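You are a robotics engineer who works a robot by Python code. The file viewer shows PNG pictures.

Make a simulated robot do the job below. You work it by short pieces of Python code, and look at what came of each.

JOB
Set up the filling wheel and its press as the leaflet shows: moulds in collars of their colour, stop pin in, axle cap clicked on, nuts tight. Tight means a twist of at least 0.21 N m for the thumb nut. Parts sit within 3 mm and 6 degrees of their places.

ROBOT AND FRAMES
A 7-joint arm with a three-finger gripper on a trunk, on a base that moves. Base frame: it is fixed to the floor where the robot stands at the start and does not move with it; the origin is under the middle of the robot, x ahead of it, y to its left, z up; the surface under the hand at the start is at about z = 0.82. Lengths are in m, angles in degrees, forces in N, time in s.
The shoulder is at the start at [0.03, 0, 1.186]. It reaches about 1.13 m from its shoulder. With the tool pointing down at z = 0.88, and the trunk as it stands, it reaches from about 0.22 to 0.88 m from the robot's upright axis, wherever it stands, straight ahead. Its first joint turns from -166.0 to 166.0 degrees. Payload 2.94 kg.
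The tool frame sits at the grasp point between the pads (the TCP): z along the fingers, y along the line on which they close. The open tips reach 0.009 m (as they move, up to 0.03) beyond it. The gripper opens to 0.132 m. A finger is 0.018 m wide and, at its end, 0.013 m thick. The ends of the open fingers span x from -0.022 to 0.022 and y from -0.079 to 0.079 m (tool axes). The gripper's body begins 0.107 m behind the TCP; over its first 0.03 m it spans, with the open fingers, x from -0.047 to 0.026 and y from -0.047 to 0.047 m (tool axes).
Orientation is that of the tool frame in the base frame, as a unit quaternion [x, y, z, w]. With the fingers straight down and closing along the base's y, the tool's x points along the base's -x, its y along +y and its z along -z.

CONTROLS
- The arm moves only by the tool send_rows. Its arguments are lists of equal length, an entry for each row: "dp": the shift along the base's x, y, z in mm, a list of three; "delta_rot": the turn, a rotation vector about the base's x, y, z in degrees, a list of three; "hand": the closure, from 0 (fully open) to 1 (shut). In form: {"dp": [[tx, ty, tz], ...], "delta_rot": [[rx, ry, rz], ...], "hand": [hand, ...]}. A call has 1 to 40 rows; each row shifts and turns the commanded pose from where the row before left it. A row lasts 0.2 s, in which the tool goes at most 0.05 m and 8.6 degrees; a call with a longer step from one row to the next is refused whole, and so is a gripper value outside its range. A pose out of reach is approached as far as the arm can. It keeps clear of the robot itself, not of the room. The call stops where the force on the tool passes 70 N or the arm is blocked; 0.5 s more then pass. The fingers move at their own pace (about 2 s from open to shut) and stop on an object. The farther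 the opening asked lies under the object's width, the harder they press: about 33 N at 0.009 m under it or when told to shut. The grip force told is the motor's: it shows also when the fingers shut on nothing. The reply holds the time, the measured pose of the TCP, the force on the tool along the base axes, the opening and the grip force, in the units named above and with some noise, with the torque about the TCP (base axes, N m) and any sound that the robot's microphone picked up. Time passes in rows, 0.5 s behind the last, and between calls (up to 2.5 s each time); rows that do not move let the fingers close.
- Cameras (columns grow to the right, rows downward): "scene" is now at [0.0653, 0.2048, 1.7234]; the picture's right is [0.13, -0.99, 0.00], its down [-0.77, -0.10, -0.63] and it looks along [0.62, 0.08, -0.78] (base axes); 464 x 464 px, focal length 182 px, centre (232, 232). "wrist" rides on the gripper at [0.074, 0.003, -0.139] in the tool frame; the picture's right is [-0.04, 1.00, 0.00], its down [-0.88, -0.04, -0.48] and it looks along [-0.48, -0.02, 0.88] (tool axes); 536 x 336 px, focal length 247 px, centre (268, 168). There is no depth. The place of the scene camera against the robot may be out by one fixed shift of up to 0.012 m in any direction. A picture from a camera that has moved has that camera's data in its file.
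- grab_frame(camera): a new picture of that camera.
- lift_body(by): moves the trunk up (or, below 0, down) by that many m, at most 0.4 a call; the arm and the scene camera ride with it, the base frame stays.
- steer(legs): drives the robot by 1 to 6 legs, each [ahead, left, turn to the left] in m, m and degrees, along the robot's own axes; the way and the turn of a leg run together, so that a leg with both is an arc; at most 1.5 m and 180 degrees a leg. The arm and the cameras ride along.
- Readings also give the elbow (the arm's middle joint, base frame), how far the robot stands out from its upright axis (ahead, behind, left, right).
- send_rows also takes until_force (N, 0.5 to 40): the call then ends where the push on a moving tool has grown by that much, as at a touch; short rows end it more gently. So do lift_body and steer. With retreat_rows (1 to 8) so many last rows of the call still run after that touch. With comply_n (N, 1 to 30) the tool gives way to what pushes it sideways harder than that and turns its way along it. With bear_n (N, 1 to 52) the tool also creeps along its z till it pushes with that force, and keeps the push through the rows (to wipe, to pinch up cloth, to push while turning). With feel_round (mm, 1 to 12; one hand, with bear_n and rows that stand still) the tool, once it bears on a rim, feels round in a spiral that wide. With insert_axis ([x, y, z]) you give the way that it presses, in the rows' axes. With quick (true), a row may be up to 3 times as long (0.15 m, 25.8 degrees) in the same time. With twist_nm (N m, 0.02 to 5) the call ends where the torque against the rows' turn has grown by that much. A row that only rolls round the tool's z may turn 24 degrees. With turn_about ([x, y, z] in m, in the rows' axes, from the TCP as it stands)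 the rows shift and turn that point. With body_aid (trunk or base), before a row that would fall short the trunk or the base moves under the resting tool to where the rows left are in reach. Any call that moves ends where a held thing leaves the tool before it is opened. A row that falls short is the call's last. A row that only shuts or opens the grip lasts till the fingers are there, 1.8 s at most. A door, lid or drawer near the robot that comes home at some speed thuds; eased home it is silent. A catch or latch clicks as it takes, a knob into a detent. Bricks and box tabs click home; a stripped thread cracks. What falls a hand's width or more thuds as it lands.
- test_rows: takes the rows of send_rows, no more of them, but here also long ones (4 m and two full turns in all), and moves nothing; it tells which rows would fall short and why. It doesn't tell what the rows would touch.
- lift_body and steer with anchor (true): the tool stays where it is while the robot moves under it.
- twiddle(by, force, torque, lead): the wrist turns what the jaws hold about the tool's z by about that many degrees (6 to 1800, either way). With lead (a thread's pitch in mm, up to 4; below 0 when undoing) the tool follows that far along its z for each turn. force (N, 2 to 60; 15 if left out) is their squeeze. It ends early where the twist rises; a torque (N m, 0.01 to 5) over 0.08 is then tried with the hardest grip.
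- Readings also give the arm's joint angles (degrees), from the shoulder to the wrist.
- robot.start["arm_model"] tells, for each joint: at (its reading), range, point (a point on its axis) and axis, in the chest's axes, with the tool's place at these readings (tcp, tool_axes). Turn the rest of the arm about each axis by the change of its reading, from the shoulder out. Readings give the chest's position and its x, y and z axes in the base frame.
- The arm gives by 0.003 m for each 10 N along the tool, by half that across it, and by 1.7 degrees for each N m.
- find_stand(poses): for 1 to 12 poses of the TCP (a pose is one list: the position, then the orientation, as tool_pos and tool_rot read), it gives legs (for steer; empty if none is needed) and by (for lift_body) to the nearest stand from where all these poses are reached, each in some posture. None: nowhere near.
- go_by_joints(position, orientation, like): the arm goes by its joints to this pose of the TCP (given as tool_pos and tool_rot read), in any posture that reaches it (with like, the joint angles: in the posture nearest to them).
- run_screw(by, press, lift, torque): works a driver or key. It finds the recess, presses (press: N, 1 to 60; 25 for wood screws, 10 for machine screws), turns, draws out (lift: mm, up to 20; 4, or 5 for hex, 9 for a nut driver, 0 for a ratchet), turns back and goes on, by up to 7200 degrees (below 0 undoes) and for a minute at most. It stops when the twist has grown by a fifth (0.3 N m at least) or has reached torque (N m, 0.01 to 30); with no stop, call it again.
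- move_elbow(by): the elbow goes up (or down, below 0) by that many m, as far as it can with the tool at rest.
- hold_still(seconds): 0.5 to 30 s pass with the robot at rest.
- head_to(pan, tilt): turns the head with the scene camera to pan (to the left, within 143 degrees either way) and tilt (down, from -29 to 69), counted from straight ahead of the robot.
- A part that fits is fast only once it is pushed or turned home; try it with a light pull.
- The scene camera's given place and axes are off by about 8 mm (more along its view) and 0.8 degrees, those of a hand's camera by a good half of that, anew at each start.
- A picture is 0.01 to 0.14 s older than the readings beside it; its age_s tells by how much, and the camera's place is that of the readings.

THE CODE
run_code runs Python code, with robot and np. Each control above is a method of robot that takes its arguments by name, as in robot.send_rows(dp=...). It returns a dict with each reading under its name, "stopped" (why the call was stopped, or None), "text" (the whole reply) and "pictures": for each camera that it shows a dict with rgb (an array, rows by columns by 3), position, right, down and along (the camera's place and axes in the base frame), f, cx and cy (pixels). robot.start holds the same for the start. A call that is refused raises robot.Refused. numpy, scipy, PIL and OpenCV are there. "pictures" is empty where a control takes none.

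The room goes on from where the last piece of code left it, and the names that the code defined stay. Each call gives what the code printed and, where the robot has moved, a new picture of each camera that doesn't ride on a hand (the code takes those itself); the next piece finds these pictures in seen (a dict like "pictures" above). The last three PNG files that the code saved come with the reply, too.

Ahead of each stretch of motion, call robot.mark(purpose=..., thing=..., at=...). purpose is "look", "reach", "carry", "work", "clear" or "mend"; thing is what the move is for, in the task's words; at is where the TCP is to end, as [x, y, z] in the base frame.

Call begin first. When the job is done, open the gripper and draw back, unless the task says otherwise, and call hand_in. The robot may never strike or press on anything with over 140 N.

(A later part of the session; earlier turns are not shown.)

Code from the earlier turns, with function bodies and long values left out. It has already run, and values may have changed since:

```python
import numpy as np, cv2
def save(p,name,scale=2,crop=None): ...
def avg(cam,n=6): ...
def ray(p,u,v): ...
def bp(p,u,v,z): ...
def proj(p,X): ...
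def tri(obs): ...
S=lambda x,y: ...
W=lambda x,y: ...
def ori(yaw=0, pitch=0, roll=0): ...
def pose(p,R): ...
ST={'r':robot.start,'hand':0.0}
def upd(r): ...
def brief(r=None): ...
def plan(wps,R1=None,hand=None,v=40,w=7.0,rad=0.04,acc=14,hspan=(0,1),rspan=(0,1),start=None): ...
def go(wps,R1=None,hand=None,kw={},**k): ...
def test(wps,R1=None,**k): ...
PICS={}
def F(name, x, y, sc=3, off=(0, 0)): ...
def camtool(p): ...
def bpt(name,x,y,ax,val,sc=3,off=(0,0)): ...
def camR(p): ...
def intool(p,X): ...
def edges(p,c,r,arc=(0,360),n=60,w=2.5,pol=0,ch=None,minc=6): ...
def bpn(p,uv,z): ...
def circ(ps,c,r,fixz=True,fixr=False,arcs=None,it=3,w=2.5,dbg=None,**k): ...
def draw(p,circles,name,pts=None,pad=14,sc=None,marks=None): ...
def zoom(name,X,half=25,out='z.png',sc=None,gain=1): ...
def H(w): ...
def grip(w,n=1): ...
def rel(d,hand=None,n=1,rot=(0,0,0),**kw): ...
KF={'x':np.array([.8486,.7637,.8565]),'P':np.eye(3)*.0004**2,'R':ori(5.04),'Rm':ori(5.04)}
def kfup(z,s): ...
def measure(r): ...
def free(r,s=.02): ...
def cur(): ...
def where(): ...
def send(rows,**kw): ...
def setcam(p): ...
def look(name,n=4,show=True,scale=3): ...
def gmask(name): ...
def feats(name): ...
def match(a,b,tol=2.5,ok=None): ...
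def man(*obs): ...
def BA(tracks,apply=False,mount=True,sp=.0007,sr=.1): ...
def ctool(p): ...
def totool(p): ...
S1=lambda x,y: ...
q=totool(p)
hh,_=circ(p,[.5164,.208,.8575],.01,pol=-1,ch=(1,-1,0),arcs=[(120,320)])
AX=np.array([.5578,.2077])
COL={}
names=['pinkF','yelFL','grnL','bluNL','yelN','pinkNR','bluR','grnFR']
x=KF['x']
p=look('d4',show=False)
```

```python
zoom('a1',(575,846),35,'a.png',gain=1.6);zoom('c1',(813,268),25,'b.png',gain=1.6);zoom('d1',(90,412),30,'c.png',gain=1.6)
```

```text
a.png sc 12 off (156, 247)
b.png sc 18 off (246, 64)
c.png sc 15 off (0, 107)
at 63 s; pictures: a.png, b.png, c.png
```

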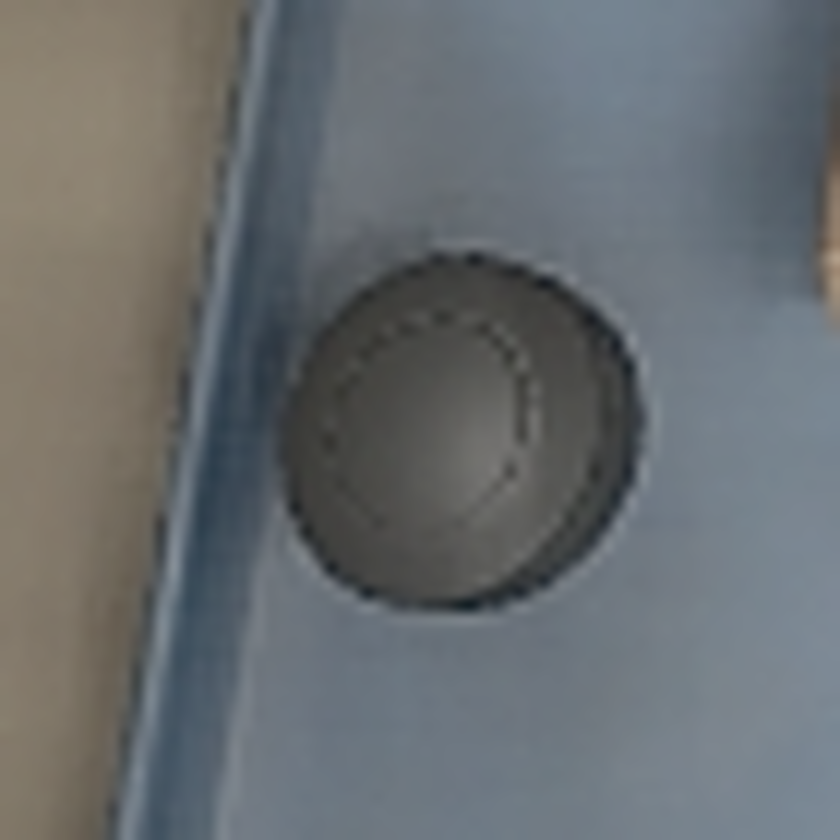

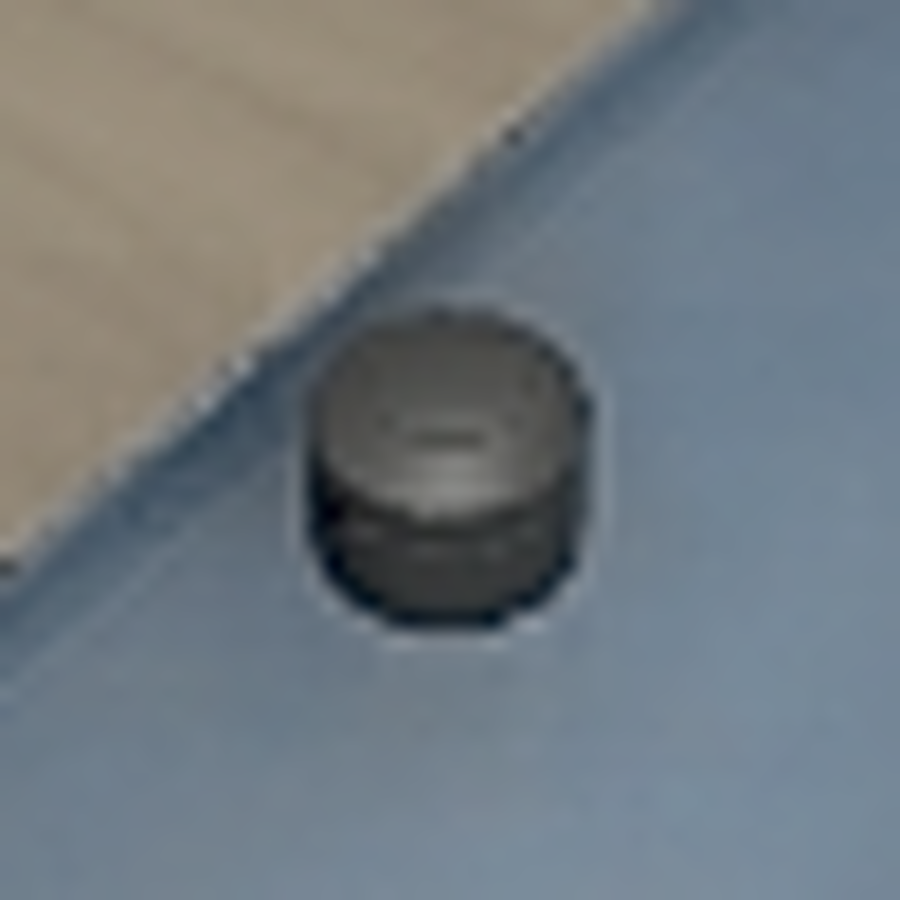

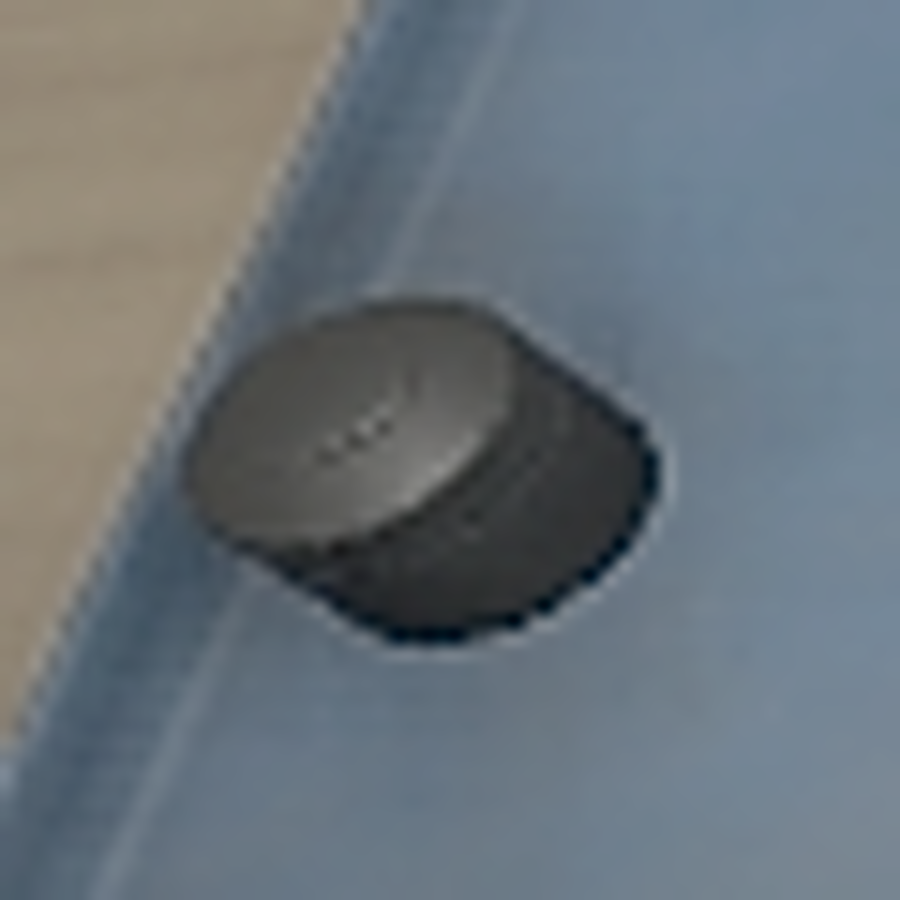

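```python
A1=lambda x,y:F('a1',x,y,12,(156,247));C1=lambda x,y:F('c1',x,y,18,(246,64));D1=lambda x,y:F('d1',x,y,15,(0,107))
X,e=tri([A1(428,425),C1(450,388),D1(333,395)]);print('top',X,e)
circ(PICS['a1'],[X[0],X[1],.826],.014,arcs=[(-150,-30)],dbg='a.png')
circ(PICS['d1'],[X[0],X[1],.826],.014,arcs=[(-200,-60)])
circ(PICS['c1'],[X[0],X[1],.826],.014,arcs=[(150,290)])
for z in(.826,):
    print('floor edge',bp(*A1(335,20),z),bp(*A1(215,830),z),bp(*D1(520,10),z),bp(*D1(100,890),z),bp(*C1(780,10),z),bp(*C1(10,690),z))
for z in(.826,.83,.835):
    print('rim top',z,bp(*A1(262,10),z),bp(*A1(122,830),z),bp(*D1(372,10),z),bp(*D1(10,770),z))
```

```text
top [0.7471 0.8306 0.841 ] [array([-0.6,  0.8]), array([-0.4,  0.4]), array([ 0.8, -1.2])]
circle [0.7464 0.8298 0.826 ] r 0.0124 n 20 med px 0.10
circle [0.7468 0.8287 0.826 ] r 0.0129 n 23 med px 0.09
circle [0.744 0.829 0.826] r 0.0124 n 23 med px 0.12
floor edge [0.7792 0.85   0.826 ] [0.7175 0.8467 0.826 ] [0.8046 0.8494 0.826 ] [0.7115 0.8463 0.826 ] [0.8182 0.8512 0.826 ] [0.7035 0.8453 0.826 ]
rim top 0.826 [0.7798 0.8566 0.826 ] [0.7172 0.8541 0.826 ] [0.8053 0.8632 0.826 ] [0.7234 0.8588 0.826 ]
rim top 0.83 [0.7791 0.8552 0.83  ] [0.7175 0.8527 0.83  ] [0.8015 0.8582 0.83  ] [0.7208 0.8539 0.83  ]
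rim top 0.835 [0.7783 0.8533 0.835 ] [0.7178 0.8509 0.835 ] [0.7967 0.8519 0.835 ] [0.7175 0.8478 0.835 ]
at 63 s; pictures: a.png
```

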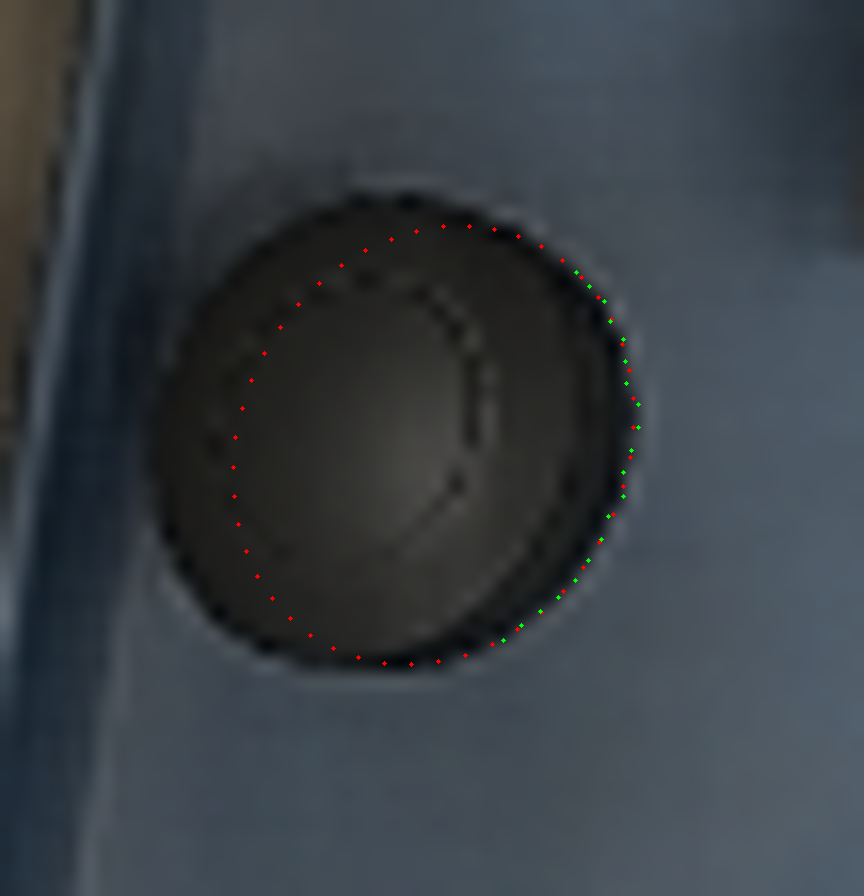

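```python
robot.mark(purpose='clear',thing='stop pin',at=[.517,.2085,.97])
r=grip(.036)
p=look('d5',show=False);zoom('d5',(800,580),55,'a.png')
robot.mark(purpose='reach',thing='axle cap',at=[.7465,.829,.859])
x=KF['x'];wp=[[x[0],x[1],.985],[.60,.55,.985],[.7465,.829,.95],[.7465,.829,.90]]
test(wp,ori(109),rspan=(.12,.85))
r=go(wp,ori(109),rspan=(.12,.85),v=45)
p=look('e1')
```

```text
t 64.3 pos [0.5191, 0.2065, 0.9017] ypr [19.81  0.07  0.25] F [-0.3, 0.2, -0.7] M [0.01, 0.05, 0.0] open 0.0362 gf 0.0 stop None
   | mean force: [0.2, -0.01, 0.57]
   | joints allow a turn about the tool's z of: [230.0, -110.0]
est [0.518  0.2087 0.9022] sd [0.4 0.4 0.4] [19.78 -0.07  0.25]
a.png sc 8 off (211, 138)
every row is in reach
t 69.6 pos [0.7462, 0.8275, 0.8969] ypr [108.71   0.09  -0.07] F [0.1, -1.2, 0.1] M [0.0, -0.01, -0.01] open 0.0362 gf 0.0 stop None
   | joints allow a turn about the tool's z of: [260.0, -80.0]
est [0.746  0.8286 0.8982] sd [0.5 0.5 0.5] [108.78   0.11  -0.01]
at 70 s; pictures: scene, a.png, e1.png
```

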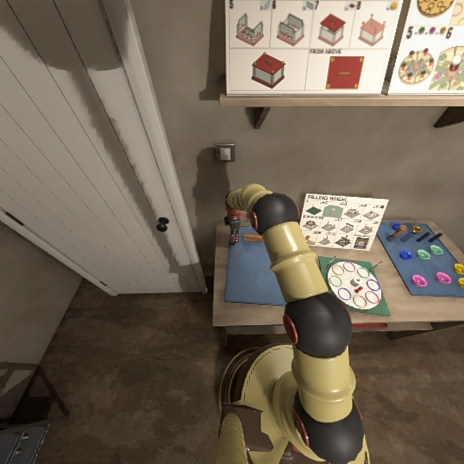

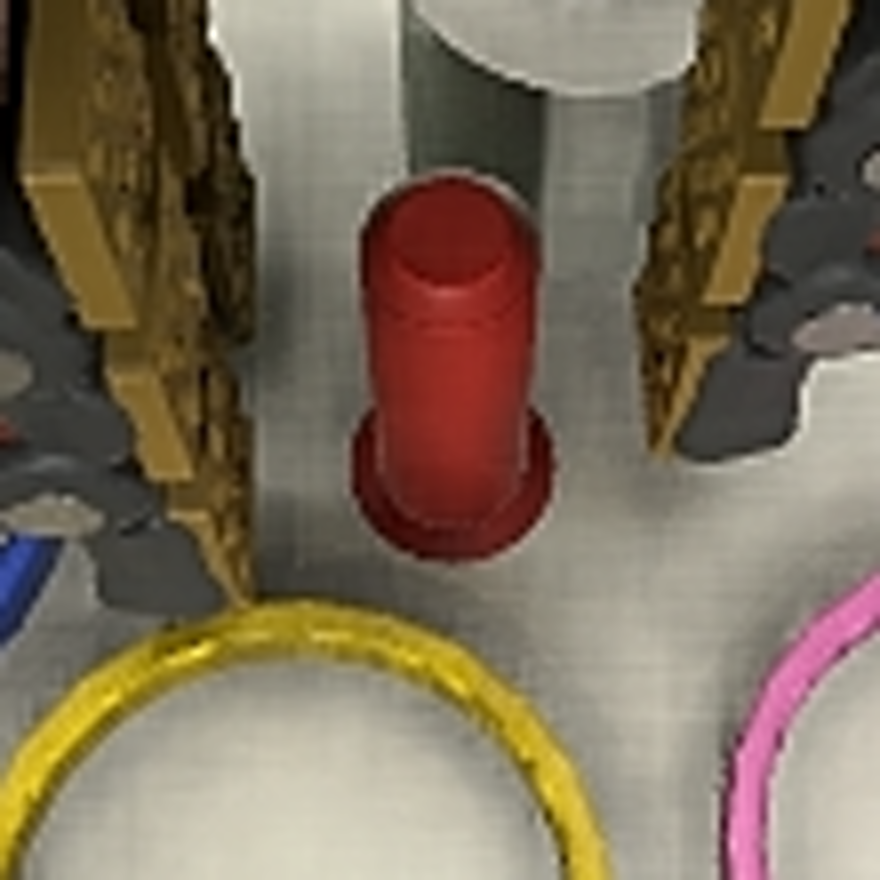

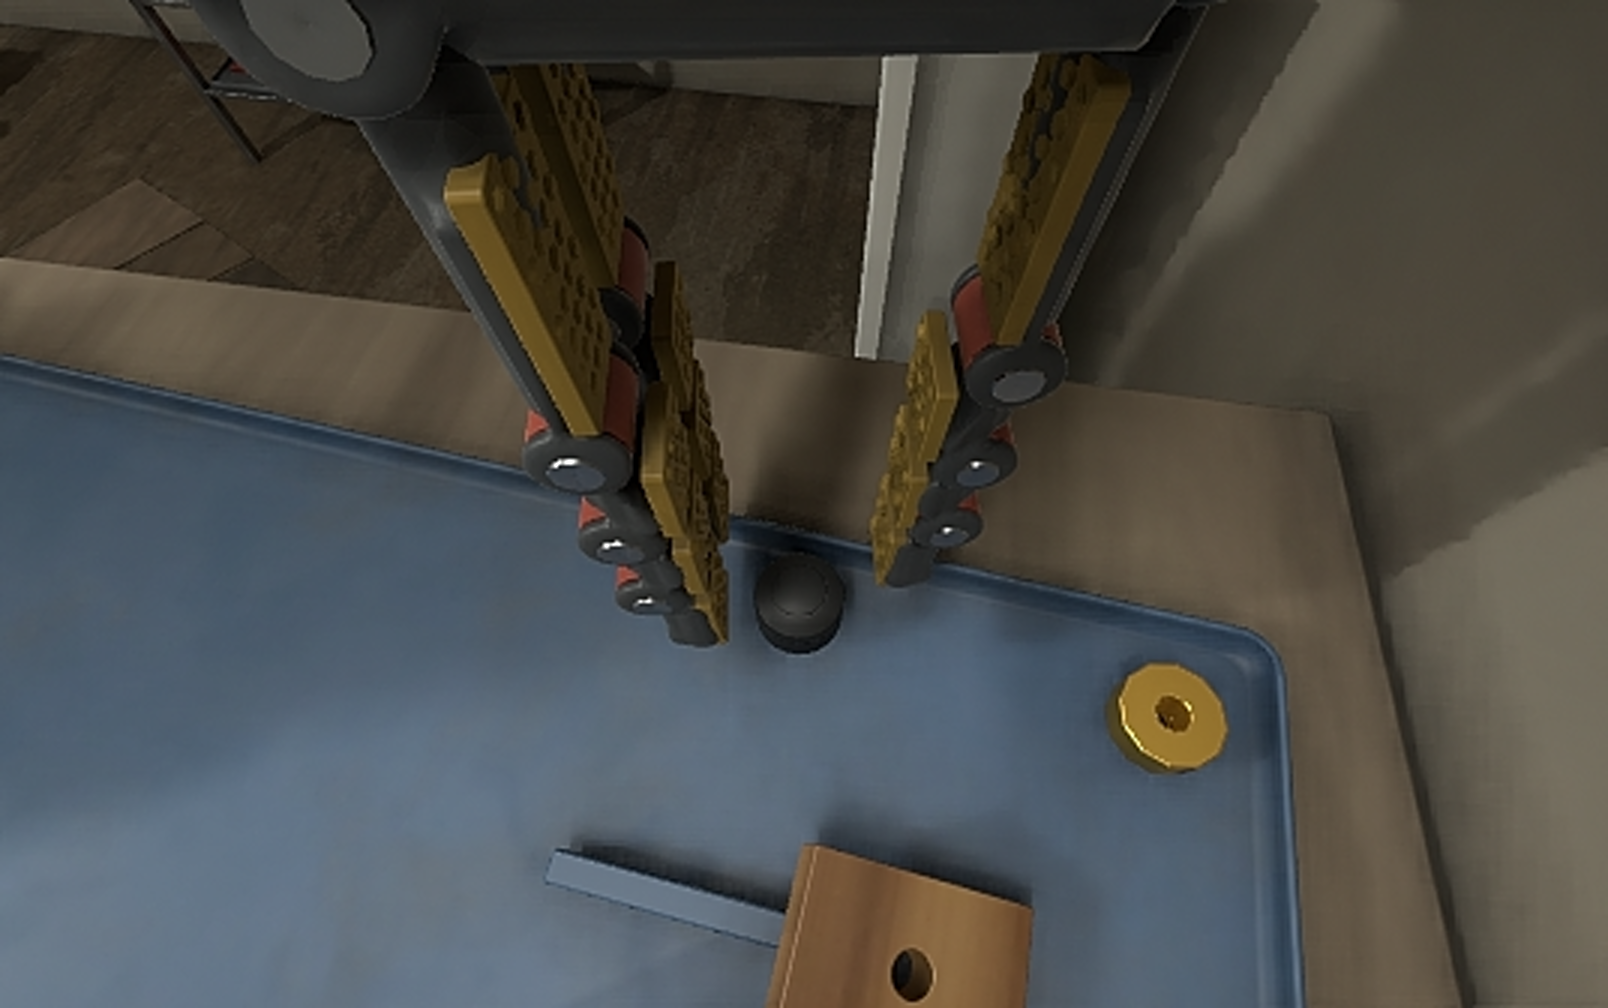

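```python
p=PICS['e1']
c,_=circ(p,[.7465,.8298,.826],.013,arcs=[(215,365)],dbg='a.png')
zoom('e1',(800,600),25,'b.png',gain=1.6)
print(tri([A1(428,425),C1(450,388),D1(333,395),F('e1',799,591)]))
tgt=np.array([c[0],c[1],.8595])-ori(109).apply([.0008,.0005,0])
print(tgt)
r=go([tgt],v=12,kw=dict(until_force=4))
p=look('e2',show=False);zoom('e2',(800,560),50,'c.png',gain=1.4)
```

```text
circle [0.7448 0.8286 0.826 ] r 0.0126 n 25 med px 0.08
b.png sc 18 off (241, 175)
(array([0.7459, 0.8295, 0.8425]), [array([-1.2, -0.5]), array([-0.5,  0.4]), array([ 1.3, -1.2]), array([-1.5,  0.1])])
[0.7451 0.8296 0.8595]
t 71.5 pos [0.7477, 0.8294, 0.8611] ypr [108.71   0.23   0.12] F [0.2, -0.4, -0.5] M [0.0, 0.01, 0.01] open 0.0362 gf 0.0 stop None
   | joints allow a turn about the tool's z of: [260.0, -80.0]
est [0.7463 0.8296 0.8601] sd [0.4 0.4 0.4] [108.75   0.23   0.06]
c.png sc 9 off (216, 136)
at 72 s; pictures: scene, a.png, b.png, c.png
```

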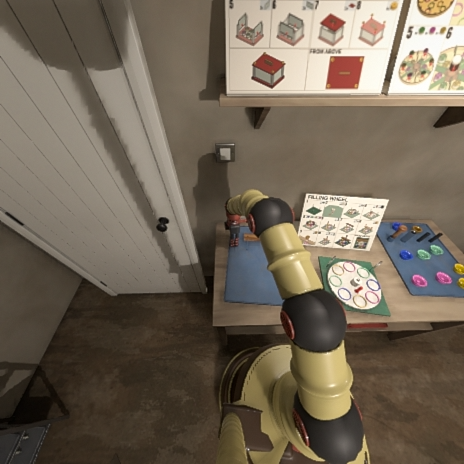

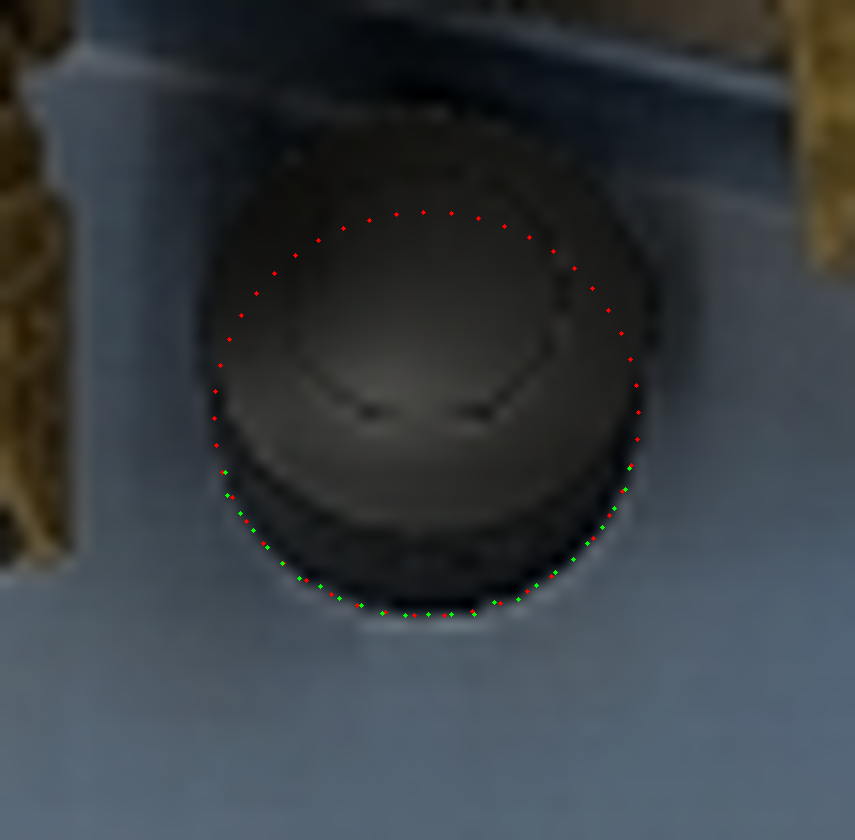

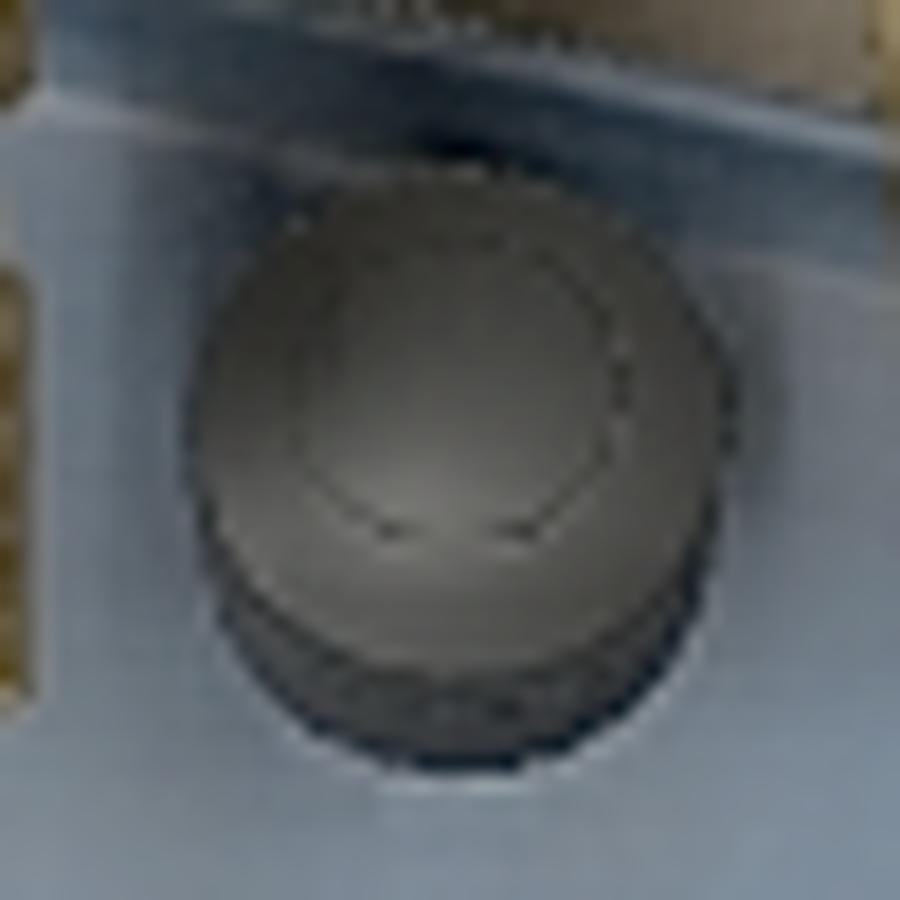

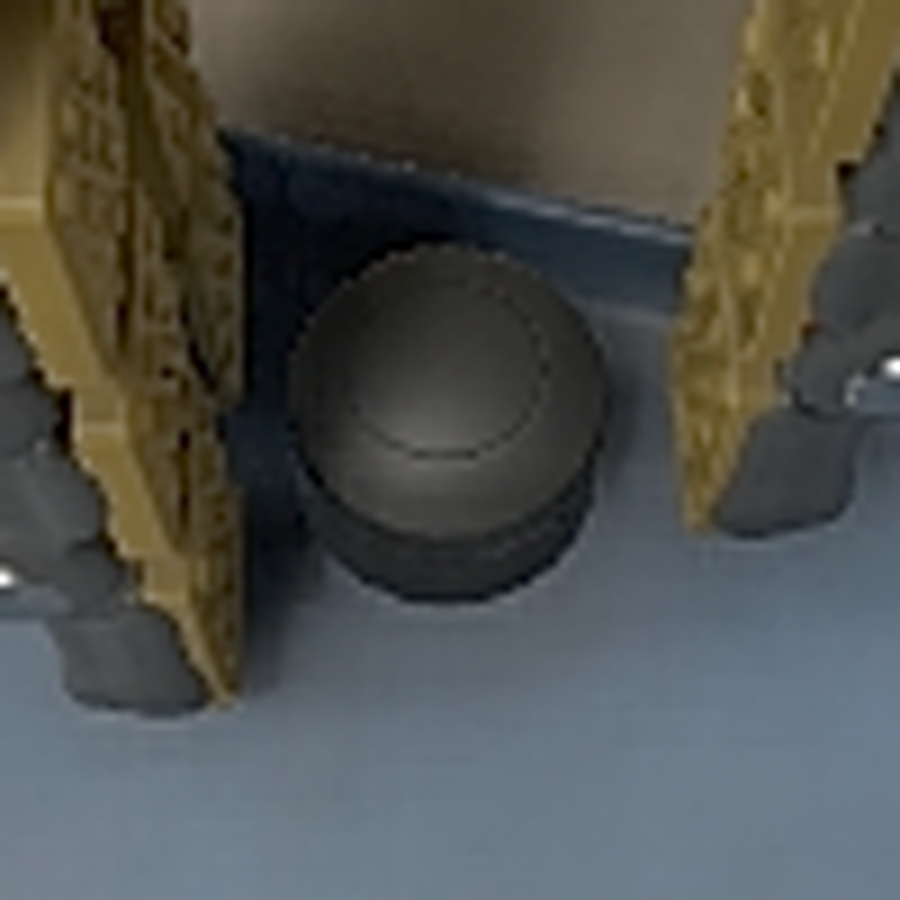

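```python
r=send(dict(dp=[[-.5,0,-.8],[0,0,0],[0,0,0]],delta_rot=[[0,0,0]]*3,hand=[H(.032),1,1]))
p=look('e3',show=False);q=totool(p);zc=KF['x'][2]-.826;print(zc)
circ(q,[0,0,-zc],.0126,arcs=[(110,250)])
robot.mark(purpose='carry',thing='axle cap',at=[.5585,.2075,.925])
x=KF['x']
r=go([[x[0],x[1],.96],[.60,.55,.99],[.57,.23,.99],[.57,.2075,.955]],ori(0),rspan=(.12,.85),v=45)
p=look('e4');zoom('e4',(800,600),45,'a.png',gain=1.4)
```

```text
t 72.9 pos [0.7464, 0.8299, 0.8586] ypr [108.71   0.23   0.12] F [-0.6, -0.6, 0.5] M [0.05, -0.01, 0.01] open 0.0251 gf 32.7 stop None
   | mean force: [-0.4, -0.18, 0.27]
   | joints allow a turn about the tool's z of: [260.0, -80.0]
est [0.7458 0.8298 0.8592] sd [0.4 0.4 0.4] [108.75   0.21   0.04]
0.03320191072156464
circle [-0.0011  0.001  -0.0332] r 0.0128 n 21 med px 0.16
t 79.0 pos [0.5702, 0.2092, 0.9539] ypr [-0.23  0.11  0.11] F [0.2, -0.9, -0.6] M [-0.01, 0.04, -0.01] open 0.0251 gf 32.9 stop None
   | joints allow a turn about the tool's z of: [200.0, -130.0]
est [0.5699 0.2091 0.954 ] sd [0.5 0.5 0.5] [-0.21  0.13  0.13]
a.png sc 10 off (221, 155)
at 79 s; pictures: scene, e4.png, a.png
```

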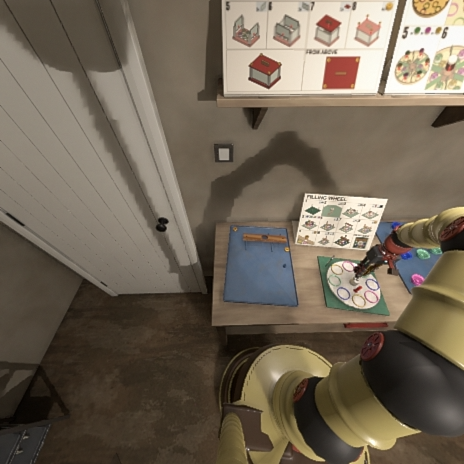

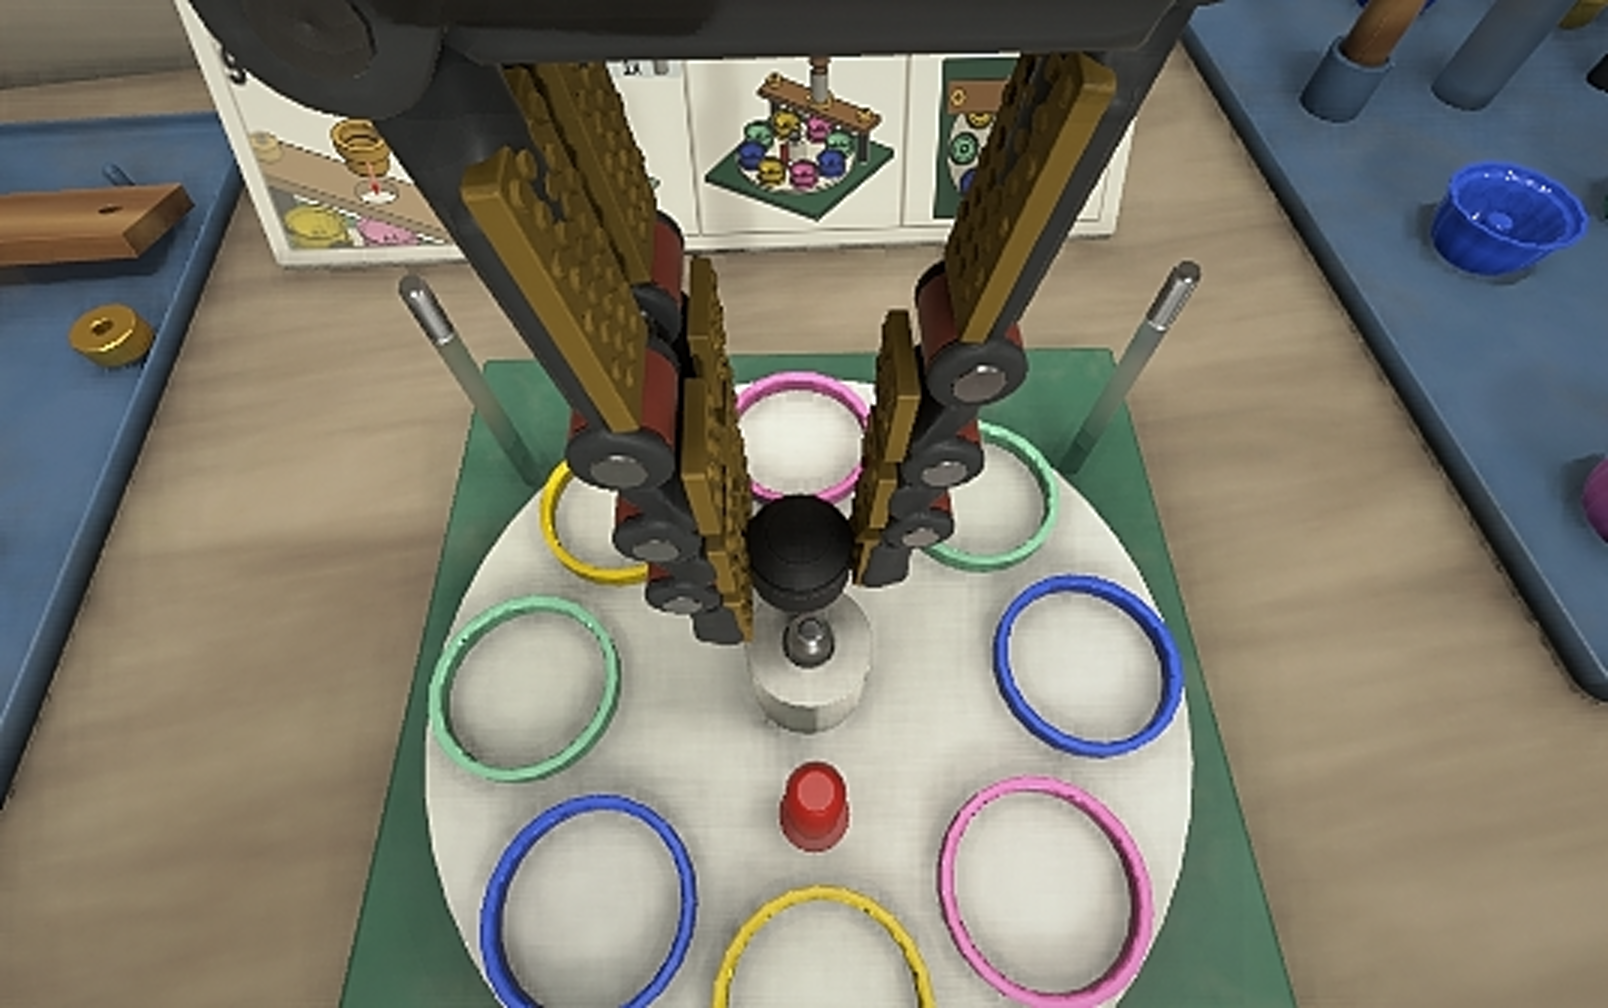

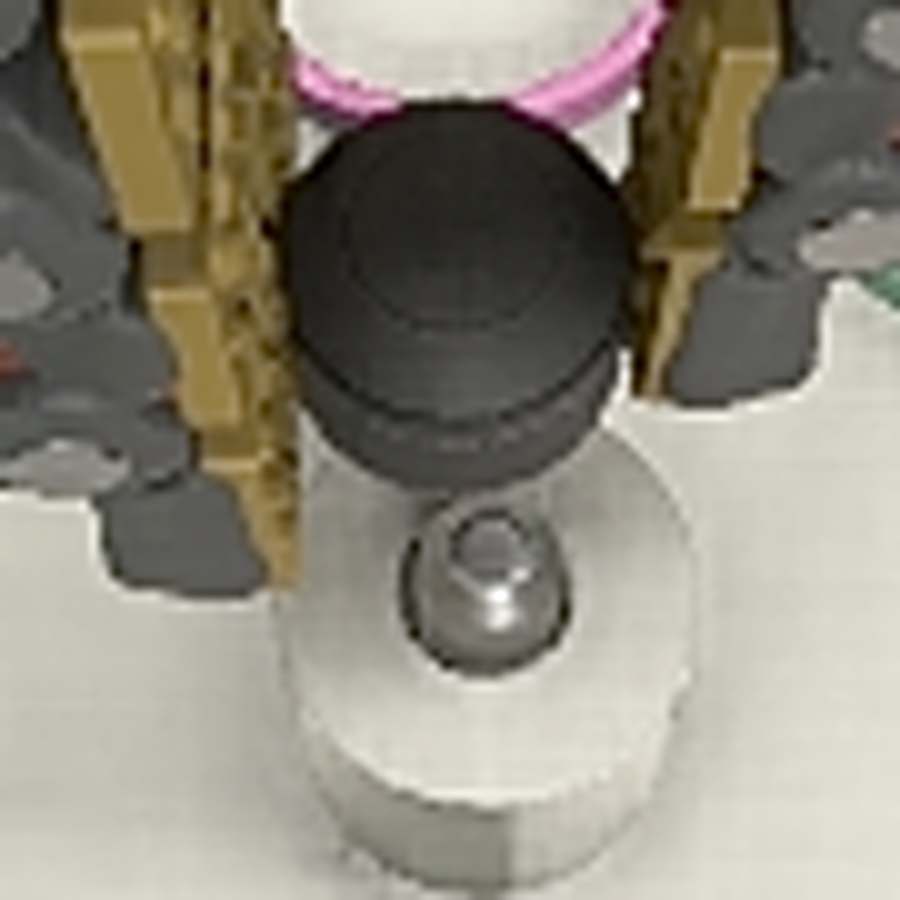

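```python
p=PICS['e4'];q=totool(p)
cc,_=circ(q,[-.001,.001,-zc],.0128,arcs=[(110,250)],fixr=True)
a1=bp(*F('e4',490,545,10,(221,155)),.901);a2,_=circ(p,[.5578,.2077,.891],.0068,pol=1,arcs=[(60,300)]);print(a1,a2)
ax=(a1+a2)/2
tgt=ax[:2]-cc[:2];print(tgt)
robot.mark(purpose='work',thing='axle cap',at=[tgt[0],tgt[1],.924])
r=go([[*tgt,.949],[*tgt,.94]],v=15,rad=.005)
r=go([[*tgt,.919]],v=4,kw=dict(until_force=8))
p=look('e5',show=False);zoom('e5',(800,580),45,'a.png',gain=1.4)
```

```text
circle [-0.001   0.0009 -0.0332] r 0.0128 n 23 med px 0.10
circle [0.5581 0.2082 0.891 ] r 0.0073 n 40 med px 0.10
[0.5588 0.2079 0.901 ] [0.5581 0.2082 0.891 ]
[0.5595 0.2072]
t 80.1 pos [0.56, 0.206, 0.9415] ypr [-0.11  0.11  0.23] F [0.4, -0.2, -0.2] M [0.0, -0.01, 0.01] open 0.0251 gf 32.8 stop None
   | joints allow a turn about the tool's z of: [200.0, -130.0]
est [0.5597 0.2068 0.9406] sd [0.4 0.4 0.4] [-0.16  0.1   0.26]
t 81.5 pos [0.5599, 0.206, 0.9333] ypr [-0.23  0.12  0.23] F [-0.6, -0.4, 1.1] M [-0.02, 0.03, -0.04] open 0.0251 gf 32.9 stop stopped in row 5: the force on the tool changed by as much as was asked; the commanded pose now lies on the row's line, as far along as the tool got
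   | joints allow a turn about the tool's z of: [200.0, -130.0]
   | stopped in row 5: the force on the tool changed by as much as was asked; the commanded pose now lies on the row's line, as far along as the tool got
est [0.5596 0.2066 0.9337] sd [0.4 0.4 0.6] [-0.2   0.09  0.23]
a.png sc 10 off (221, 148)
at 81 s; pictures: scene, a.png
```

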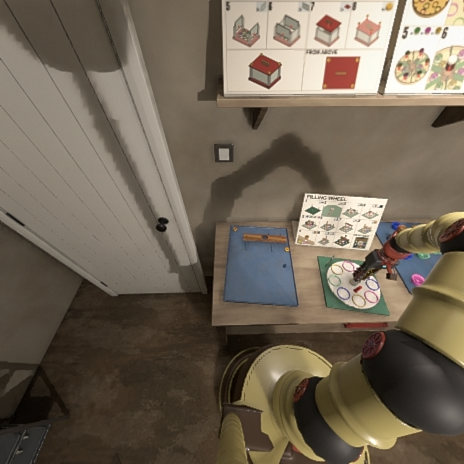

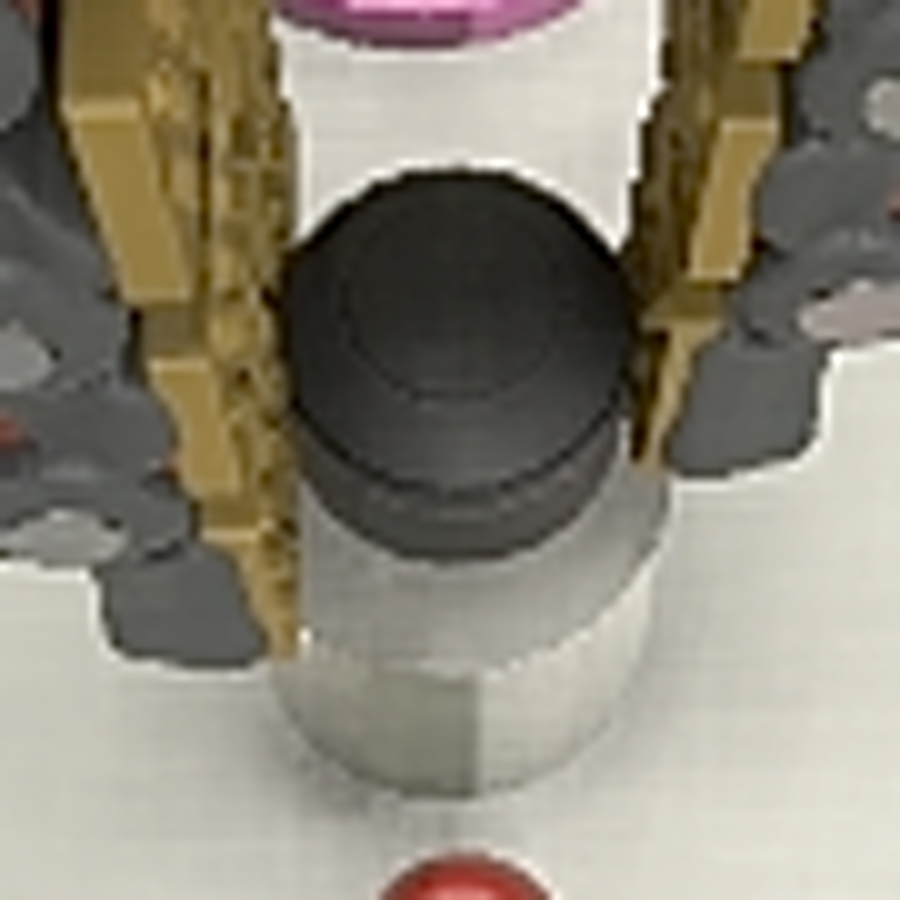

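```python
p=PICS['e5']
hb,_=circ(p,[.5578,.2077,.891],.018,arcs=[(110,260)],dbg='a.png',minc=3)
hb0,_=circ(PICS['e4'],[.5578,.2077,.891],.018,arcs=[(110,330)],minc=3)
cb,_=circ(p,KF['x']+[-.001,.001,-zc],.0128,arcs=[(110,250)],fixr=True)
print(hb-cb)
```

```text
circle [0.5591 0.2088 0.891 ] r 0.0185 n 23 med px 0.11
circle [0.5581 0.2079 0.891 ] r 0.0178 n 35 med px 0.18
circle [0.5585 0.2076 0.9005] r 0.0128 n 23 med px 0.09
[ 0.0006  0.0012 -0.0095]
at 81 s; pictures: a.png
```

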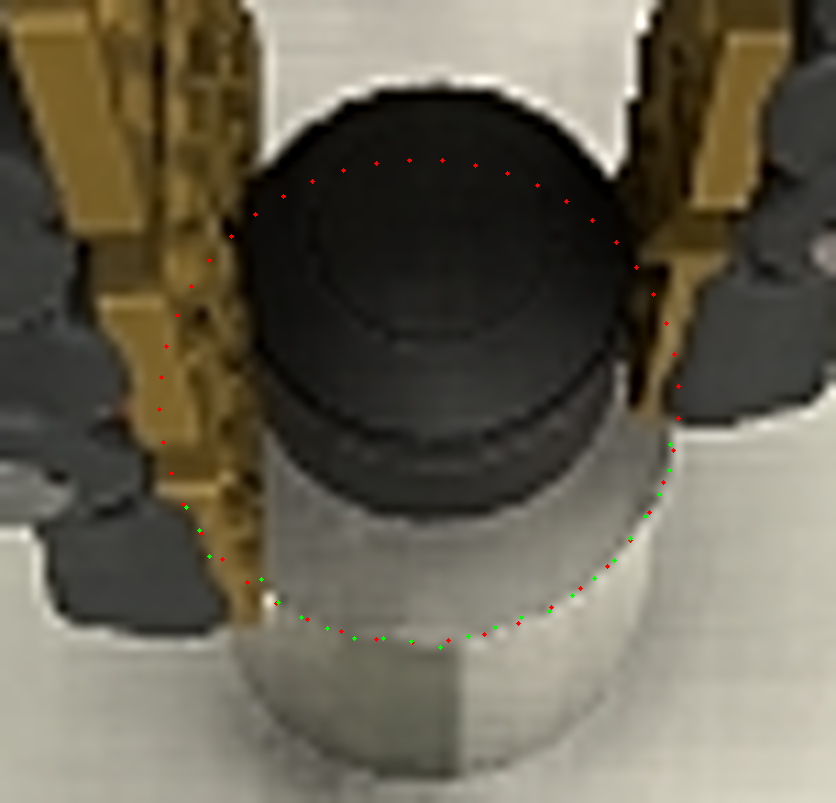

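```python
def still(n,**kw): return send(dict(dp=[[0,0,0]]*n,delta_rot=[[0,0,0]]*n,hand=[ST['hand']]*n),**kw)
r=still(10,bear_n=25,feel_round=3)
p=look('e6',show=False);zoom('e6',(800,580),45,'a.png',gain=1.4)
```

```text
t 84.5 pos [0.5593, 0.2057, 0.9258] ypr [-0.23  0.8   0.46] F [-3.7, 3.9, 2.9] M [-0.03, 0.07, 0.04] open 0.0251 gf 33.2 stop stopped in row 10: it sank and bears again, or is held from two sides; the commanded pose is now the measured one
   | mean force: [-2.07, 1.51, 8.76]
   | joints allow a turn about the tool's z of: [200.0, -130.0]
   | the tool went since the first touch: [-0.0007, 0.0004, -0.0071]
   | heard: snap
   | stopped in row 10: it sank and bears again, or is held from two sides; the commanded pose is now the measured one
est [0.5591 0.2064 0.9266] sd [0.6 0.6 0.6] [-0.25  0.81  0.44]
a.png sc 10 off (221, 148)
at 84 s; pictures: scene, a.png
```

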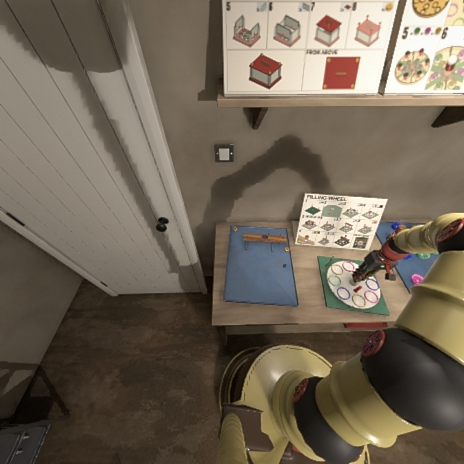

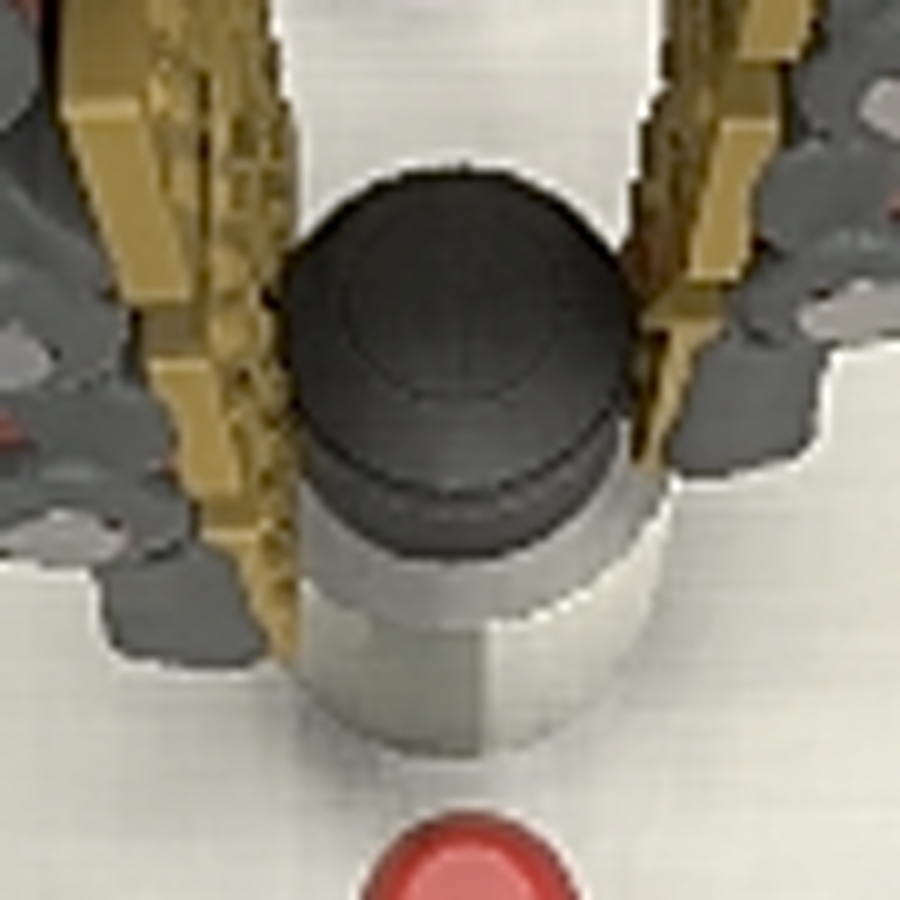

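```python
r=send(dict(dp=[[0,0,.8]]*3+[[0,0,0]]*3,delta_rot=[[0,0,0]]*6,hand=[1.0]*6))
p=look('e7',show=False);zoom('e7',(800,580),45,'a.png',gain=1.4)
```

```text
t 85.7 pos [0.5593, 0.2057, 0.9258] ypr [-0.11  0.8   0.46] F [0.3, 3.8, -2.3] M [-0.03, 0.02, -0.01] open 0.0251 gf 32.5 stop None
   | mean force: [-0.34, 3.44, -1.64]
   | joints allow a turn about the tool's z of: [200.0, -130.0]
est [0.559  0.2064 0.9277] sd [0.5 0.5 0.5] [-0.16  0.76  0.43]
a.png sc 10 off (221, 148)
at 86 s; pictures: scene, a.png
```

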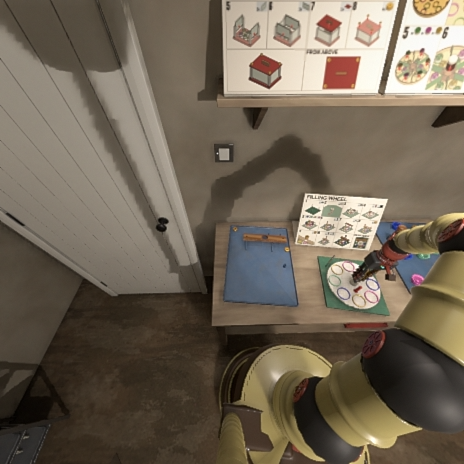

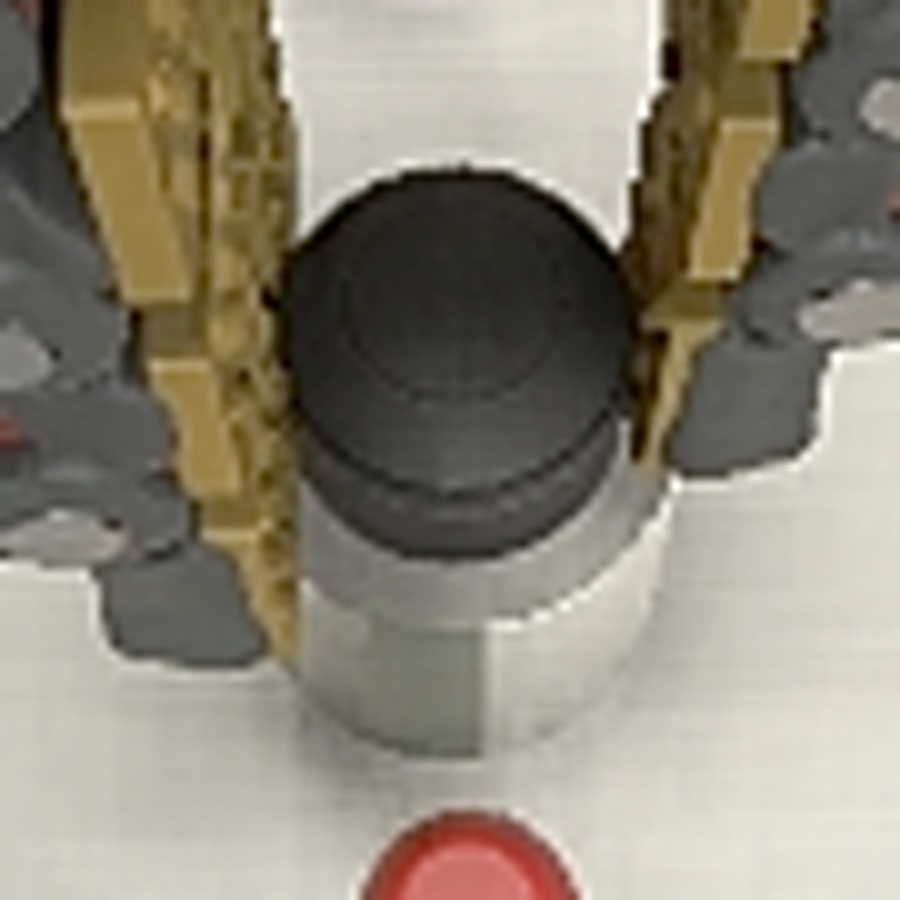

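```python
r=send(dict(dp=[[0,0,.7]]*2+[[0,0,0]]*3,delta_rot=[[0,0,0]]*5,hand=[1.0]*5))
print('blue1',*tri([W(512,605),F('e4',1516,202),F('c4',1462,193)]))
for n,a in [('pink1',(473,437)),('pink2',(311,483)),('yel1',(178,464)),('yel2',(188,560)),('blue1',(512,605)),('blue2',(513,788))]: print(n,bp(*W(*a),.853))
for n,a in [('blue1',(1033,365)),('grn1',(1114,361)),('grn2',(1185,339)),('pink2',(1163,463)),('blue2',(1050,238))]: print(n,bp(*S(*a),.853))
print('bush',bp(*W(403,786),.85),'spring',bp(*W(490,706),.826),'plunger',bp(*W(577,696),.826),'sleeve',bp(*W(402,712),.826))
print('blue2',*tri([W(513,788),F('l1',1345,557)]))
```

```text
t 86.8 pos [0.5592, 0.2057, 0.9258] ypr [-0.11  0.69  0.46] F [2.4, 3.1, -5.7] M [-0.03, -0.06, 0.04] open 0.0251 gf 33.0 stop None
   | mean force: [1.85, 2.16, -5.79]
   | joints allow a turn about the tool's z of: [200.0, -130.0]
est [0.559  0.2063 0.9281] sd [0.4 0.4 0.4] [-0.11  0.65  0.43]
blue1 [ 0.762  -0.1311  0.8532] [array([0.6, 1.2]), array([-0.7, -1.8]), array([-0.5, -0.3])]
pink1 [ 0.6094 -0.1259  0.853 ]
pink2 [ 0.6412 -0.2566  0.853 ]
yel1 [ 0.6217 -0.3493  0.853 ]
yel2 [ 0.7045 -0.3786  0.853 ]
blue1 [ 0.7584 -0.1318  0.853 ]
blue2 [ 0.9713 -0.1802  0.853 ]
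blue1 [ 0.7735 -0.1234  0.853 ]
grn1 [ 0.7925 -0.2208  0.853 ]
grn2 [ 0.839  -0.3127  0.853 ]
pink2 [ 0.6536 -0.2514  0.853 ]
blue2 [ 0.9959 -0.1692  0.853 ]
bush [ 0.9677 -0.2872  0.85  ] spring [ 0.8919 -0.1931  0.826 ] plunger [ 0.8829 -0.1091  0.826 ] sleeve [ 0.896 -0.278  0.826]
blue2 [ 0.9931 -0.1853  0.844 ] [array([1. , 2.7]), array([-3.3, -3.9])]
at 87 s; pictures: scene
```

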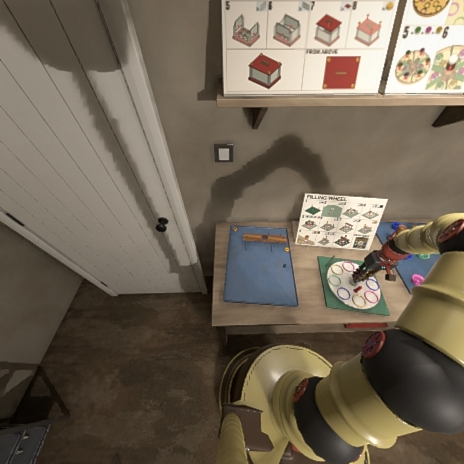

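```python
print('table edge',bp(*W(0,258),.82),bp(*W(1225,0),.82))
robot.mark(purpose='clear',thing='axle cap',at=[.559,.206,1.01])
r=send(dict(dp=[[0,0,-1.5],[0,0,0]],delta_rot=[[0,0,0]]*2,hand=[1.0,H(.045)]))
r=go([[.559,.206,1.01]],ori(0),hand=H(.078),hspan=(.3,1))
p=look('f0')
robot.mark(purpose='reach',thing='yellow mould',at=[.622,-.349,.87])
r=free(robot.steer(legs=[[.08,-.53,0]]));print(r['robot x, y, heading'])
b=r['robot x, y, heading']
r=free(robot.steer(legs=[[.162-b[0],-.14-b[1],0]],anchor=True));print(r['robot x, y, heading'])
p=look('f1')
```

```text
table edge [ 0.4771 -0.434   0.82  ] [0.3641 0.3737 0.82  ]
t 88.0 pos [0.5581, 0.2051, 0.928] ypr [-0.11  0.69  0.46] F [0.2, -0.2, -0.1] M [-0.01, 0.0, -0.01] open 0.0451 gf 0.1 stop None
   | joints allow a turn about the tool's z of: [200.0, -130.0]
est [0.5587 0.206  0.9272] sd [0.4 0.4 0.4] [-0.13  0.68  0.44]
t 89.4 pos [0.5584, 0.2047, 1.0117] ypr [-0.11 -0.11  0.  ] F [-0.2, -0.1, 0.0] M [-0.01, 0.01, 0.03] open 0.0777 gf 0.0 stop None
   | joints allow a turn about the tool's z of: [200.0, -130.0]
est [0.5588 0.2056 1.0113] sd [0.4 0.4 0.4] [-0.12 -0.07 -0.04]
t 92.3 pos [0.6423, -0.3114, 1.0128] ypr [-0.11  0.    0.  ] F [0.2, -1.3, 0.1] M [0.04, 0.0, 0.02] open 0.0777 gf 0.2 stop None
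est [ 0.642  -0.3105  1.0127] sd [0.6 0.6 0.6] [-0.09 -0.02  0.06]
[0.1332, 0.0442, 0.4]
t 96.6 pos [0.6427, -0.3105, 1.0118] ypr [-0.23 -0.   -0.11] F [0.4, 0.3, -0.7] M [0.07, 0.02, 0.0] open 0.0777 gf 0.1 stop None
est [ 0.6421 -0.3099  1.0121] sd [0.6 0.6 0.6] [-0.2   0.   -0.07]
[0.1627, -0.137, 0.1]
at 97 s; pictures: scene, f0.png, f1.png
```

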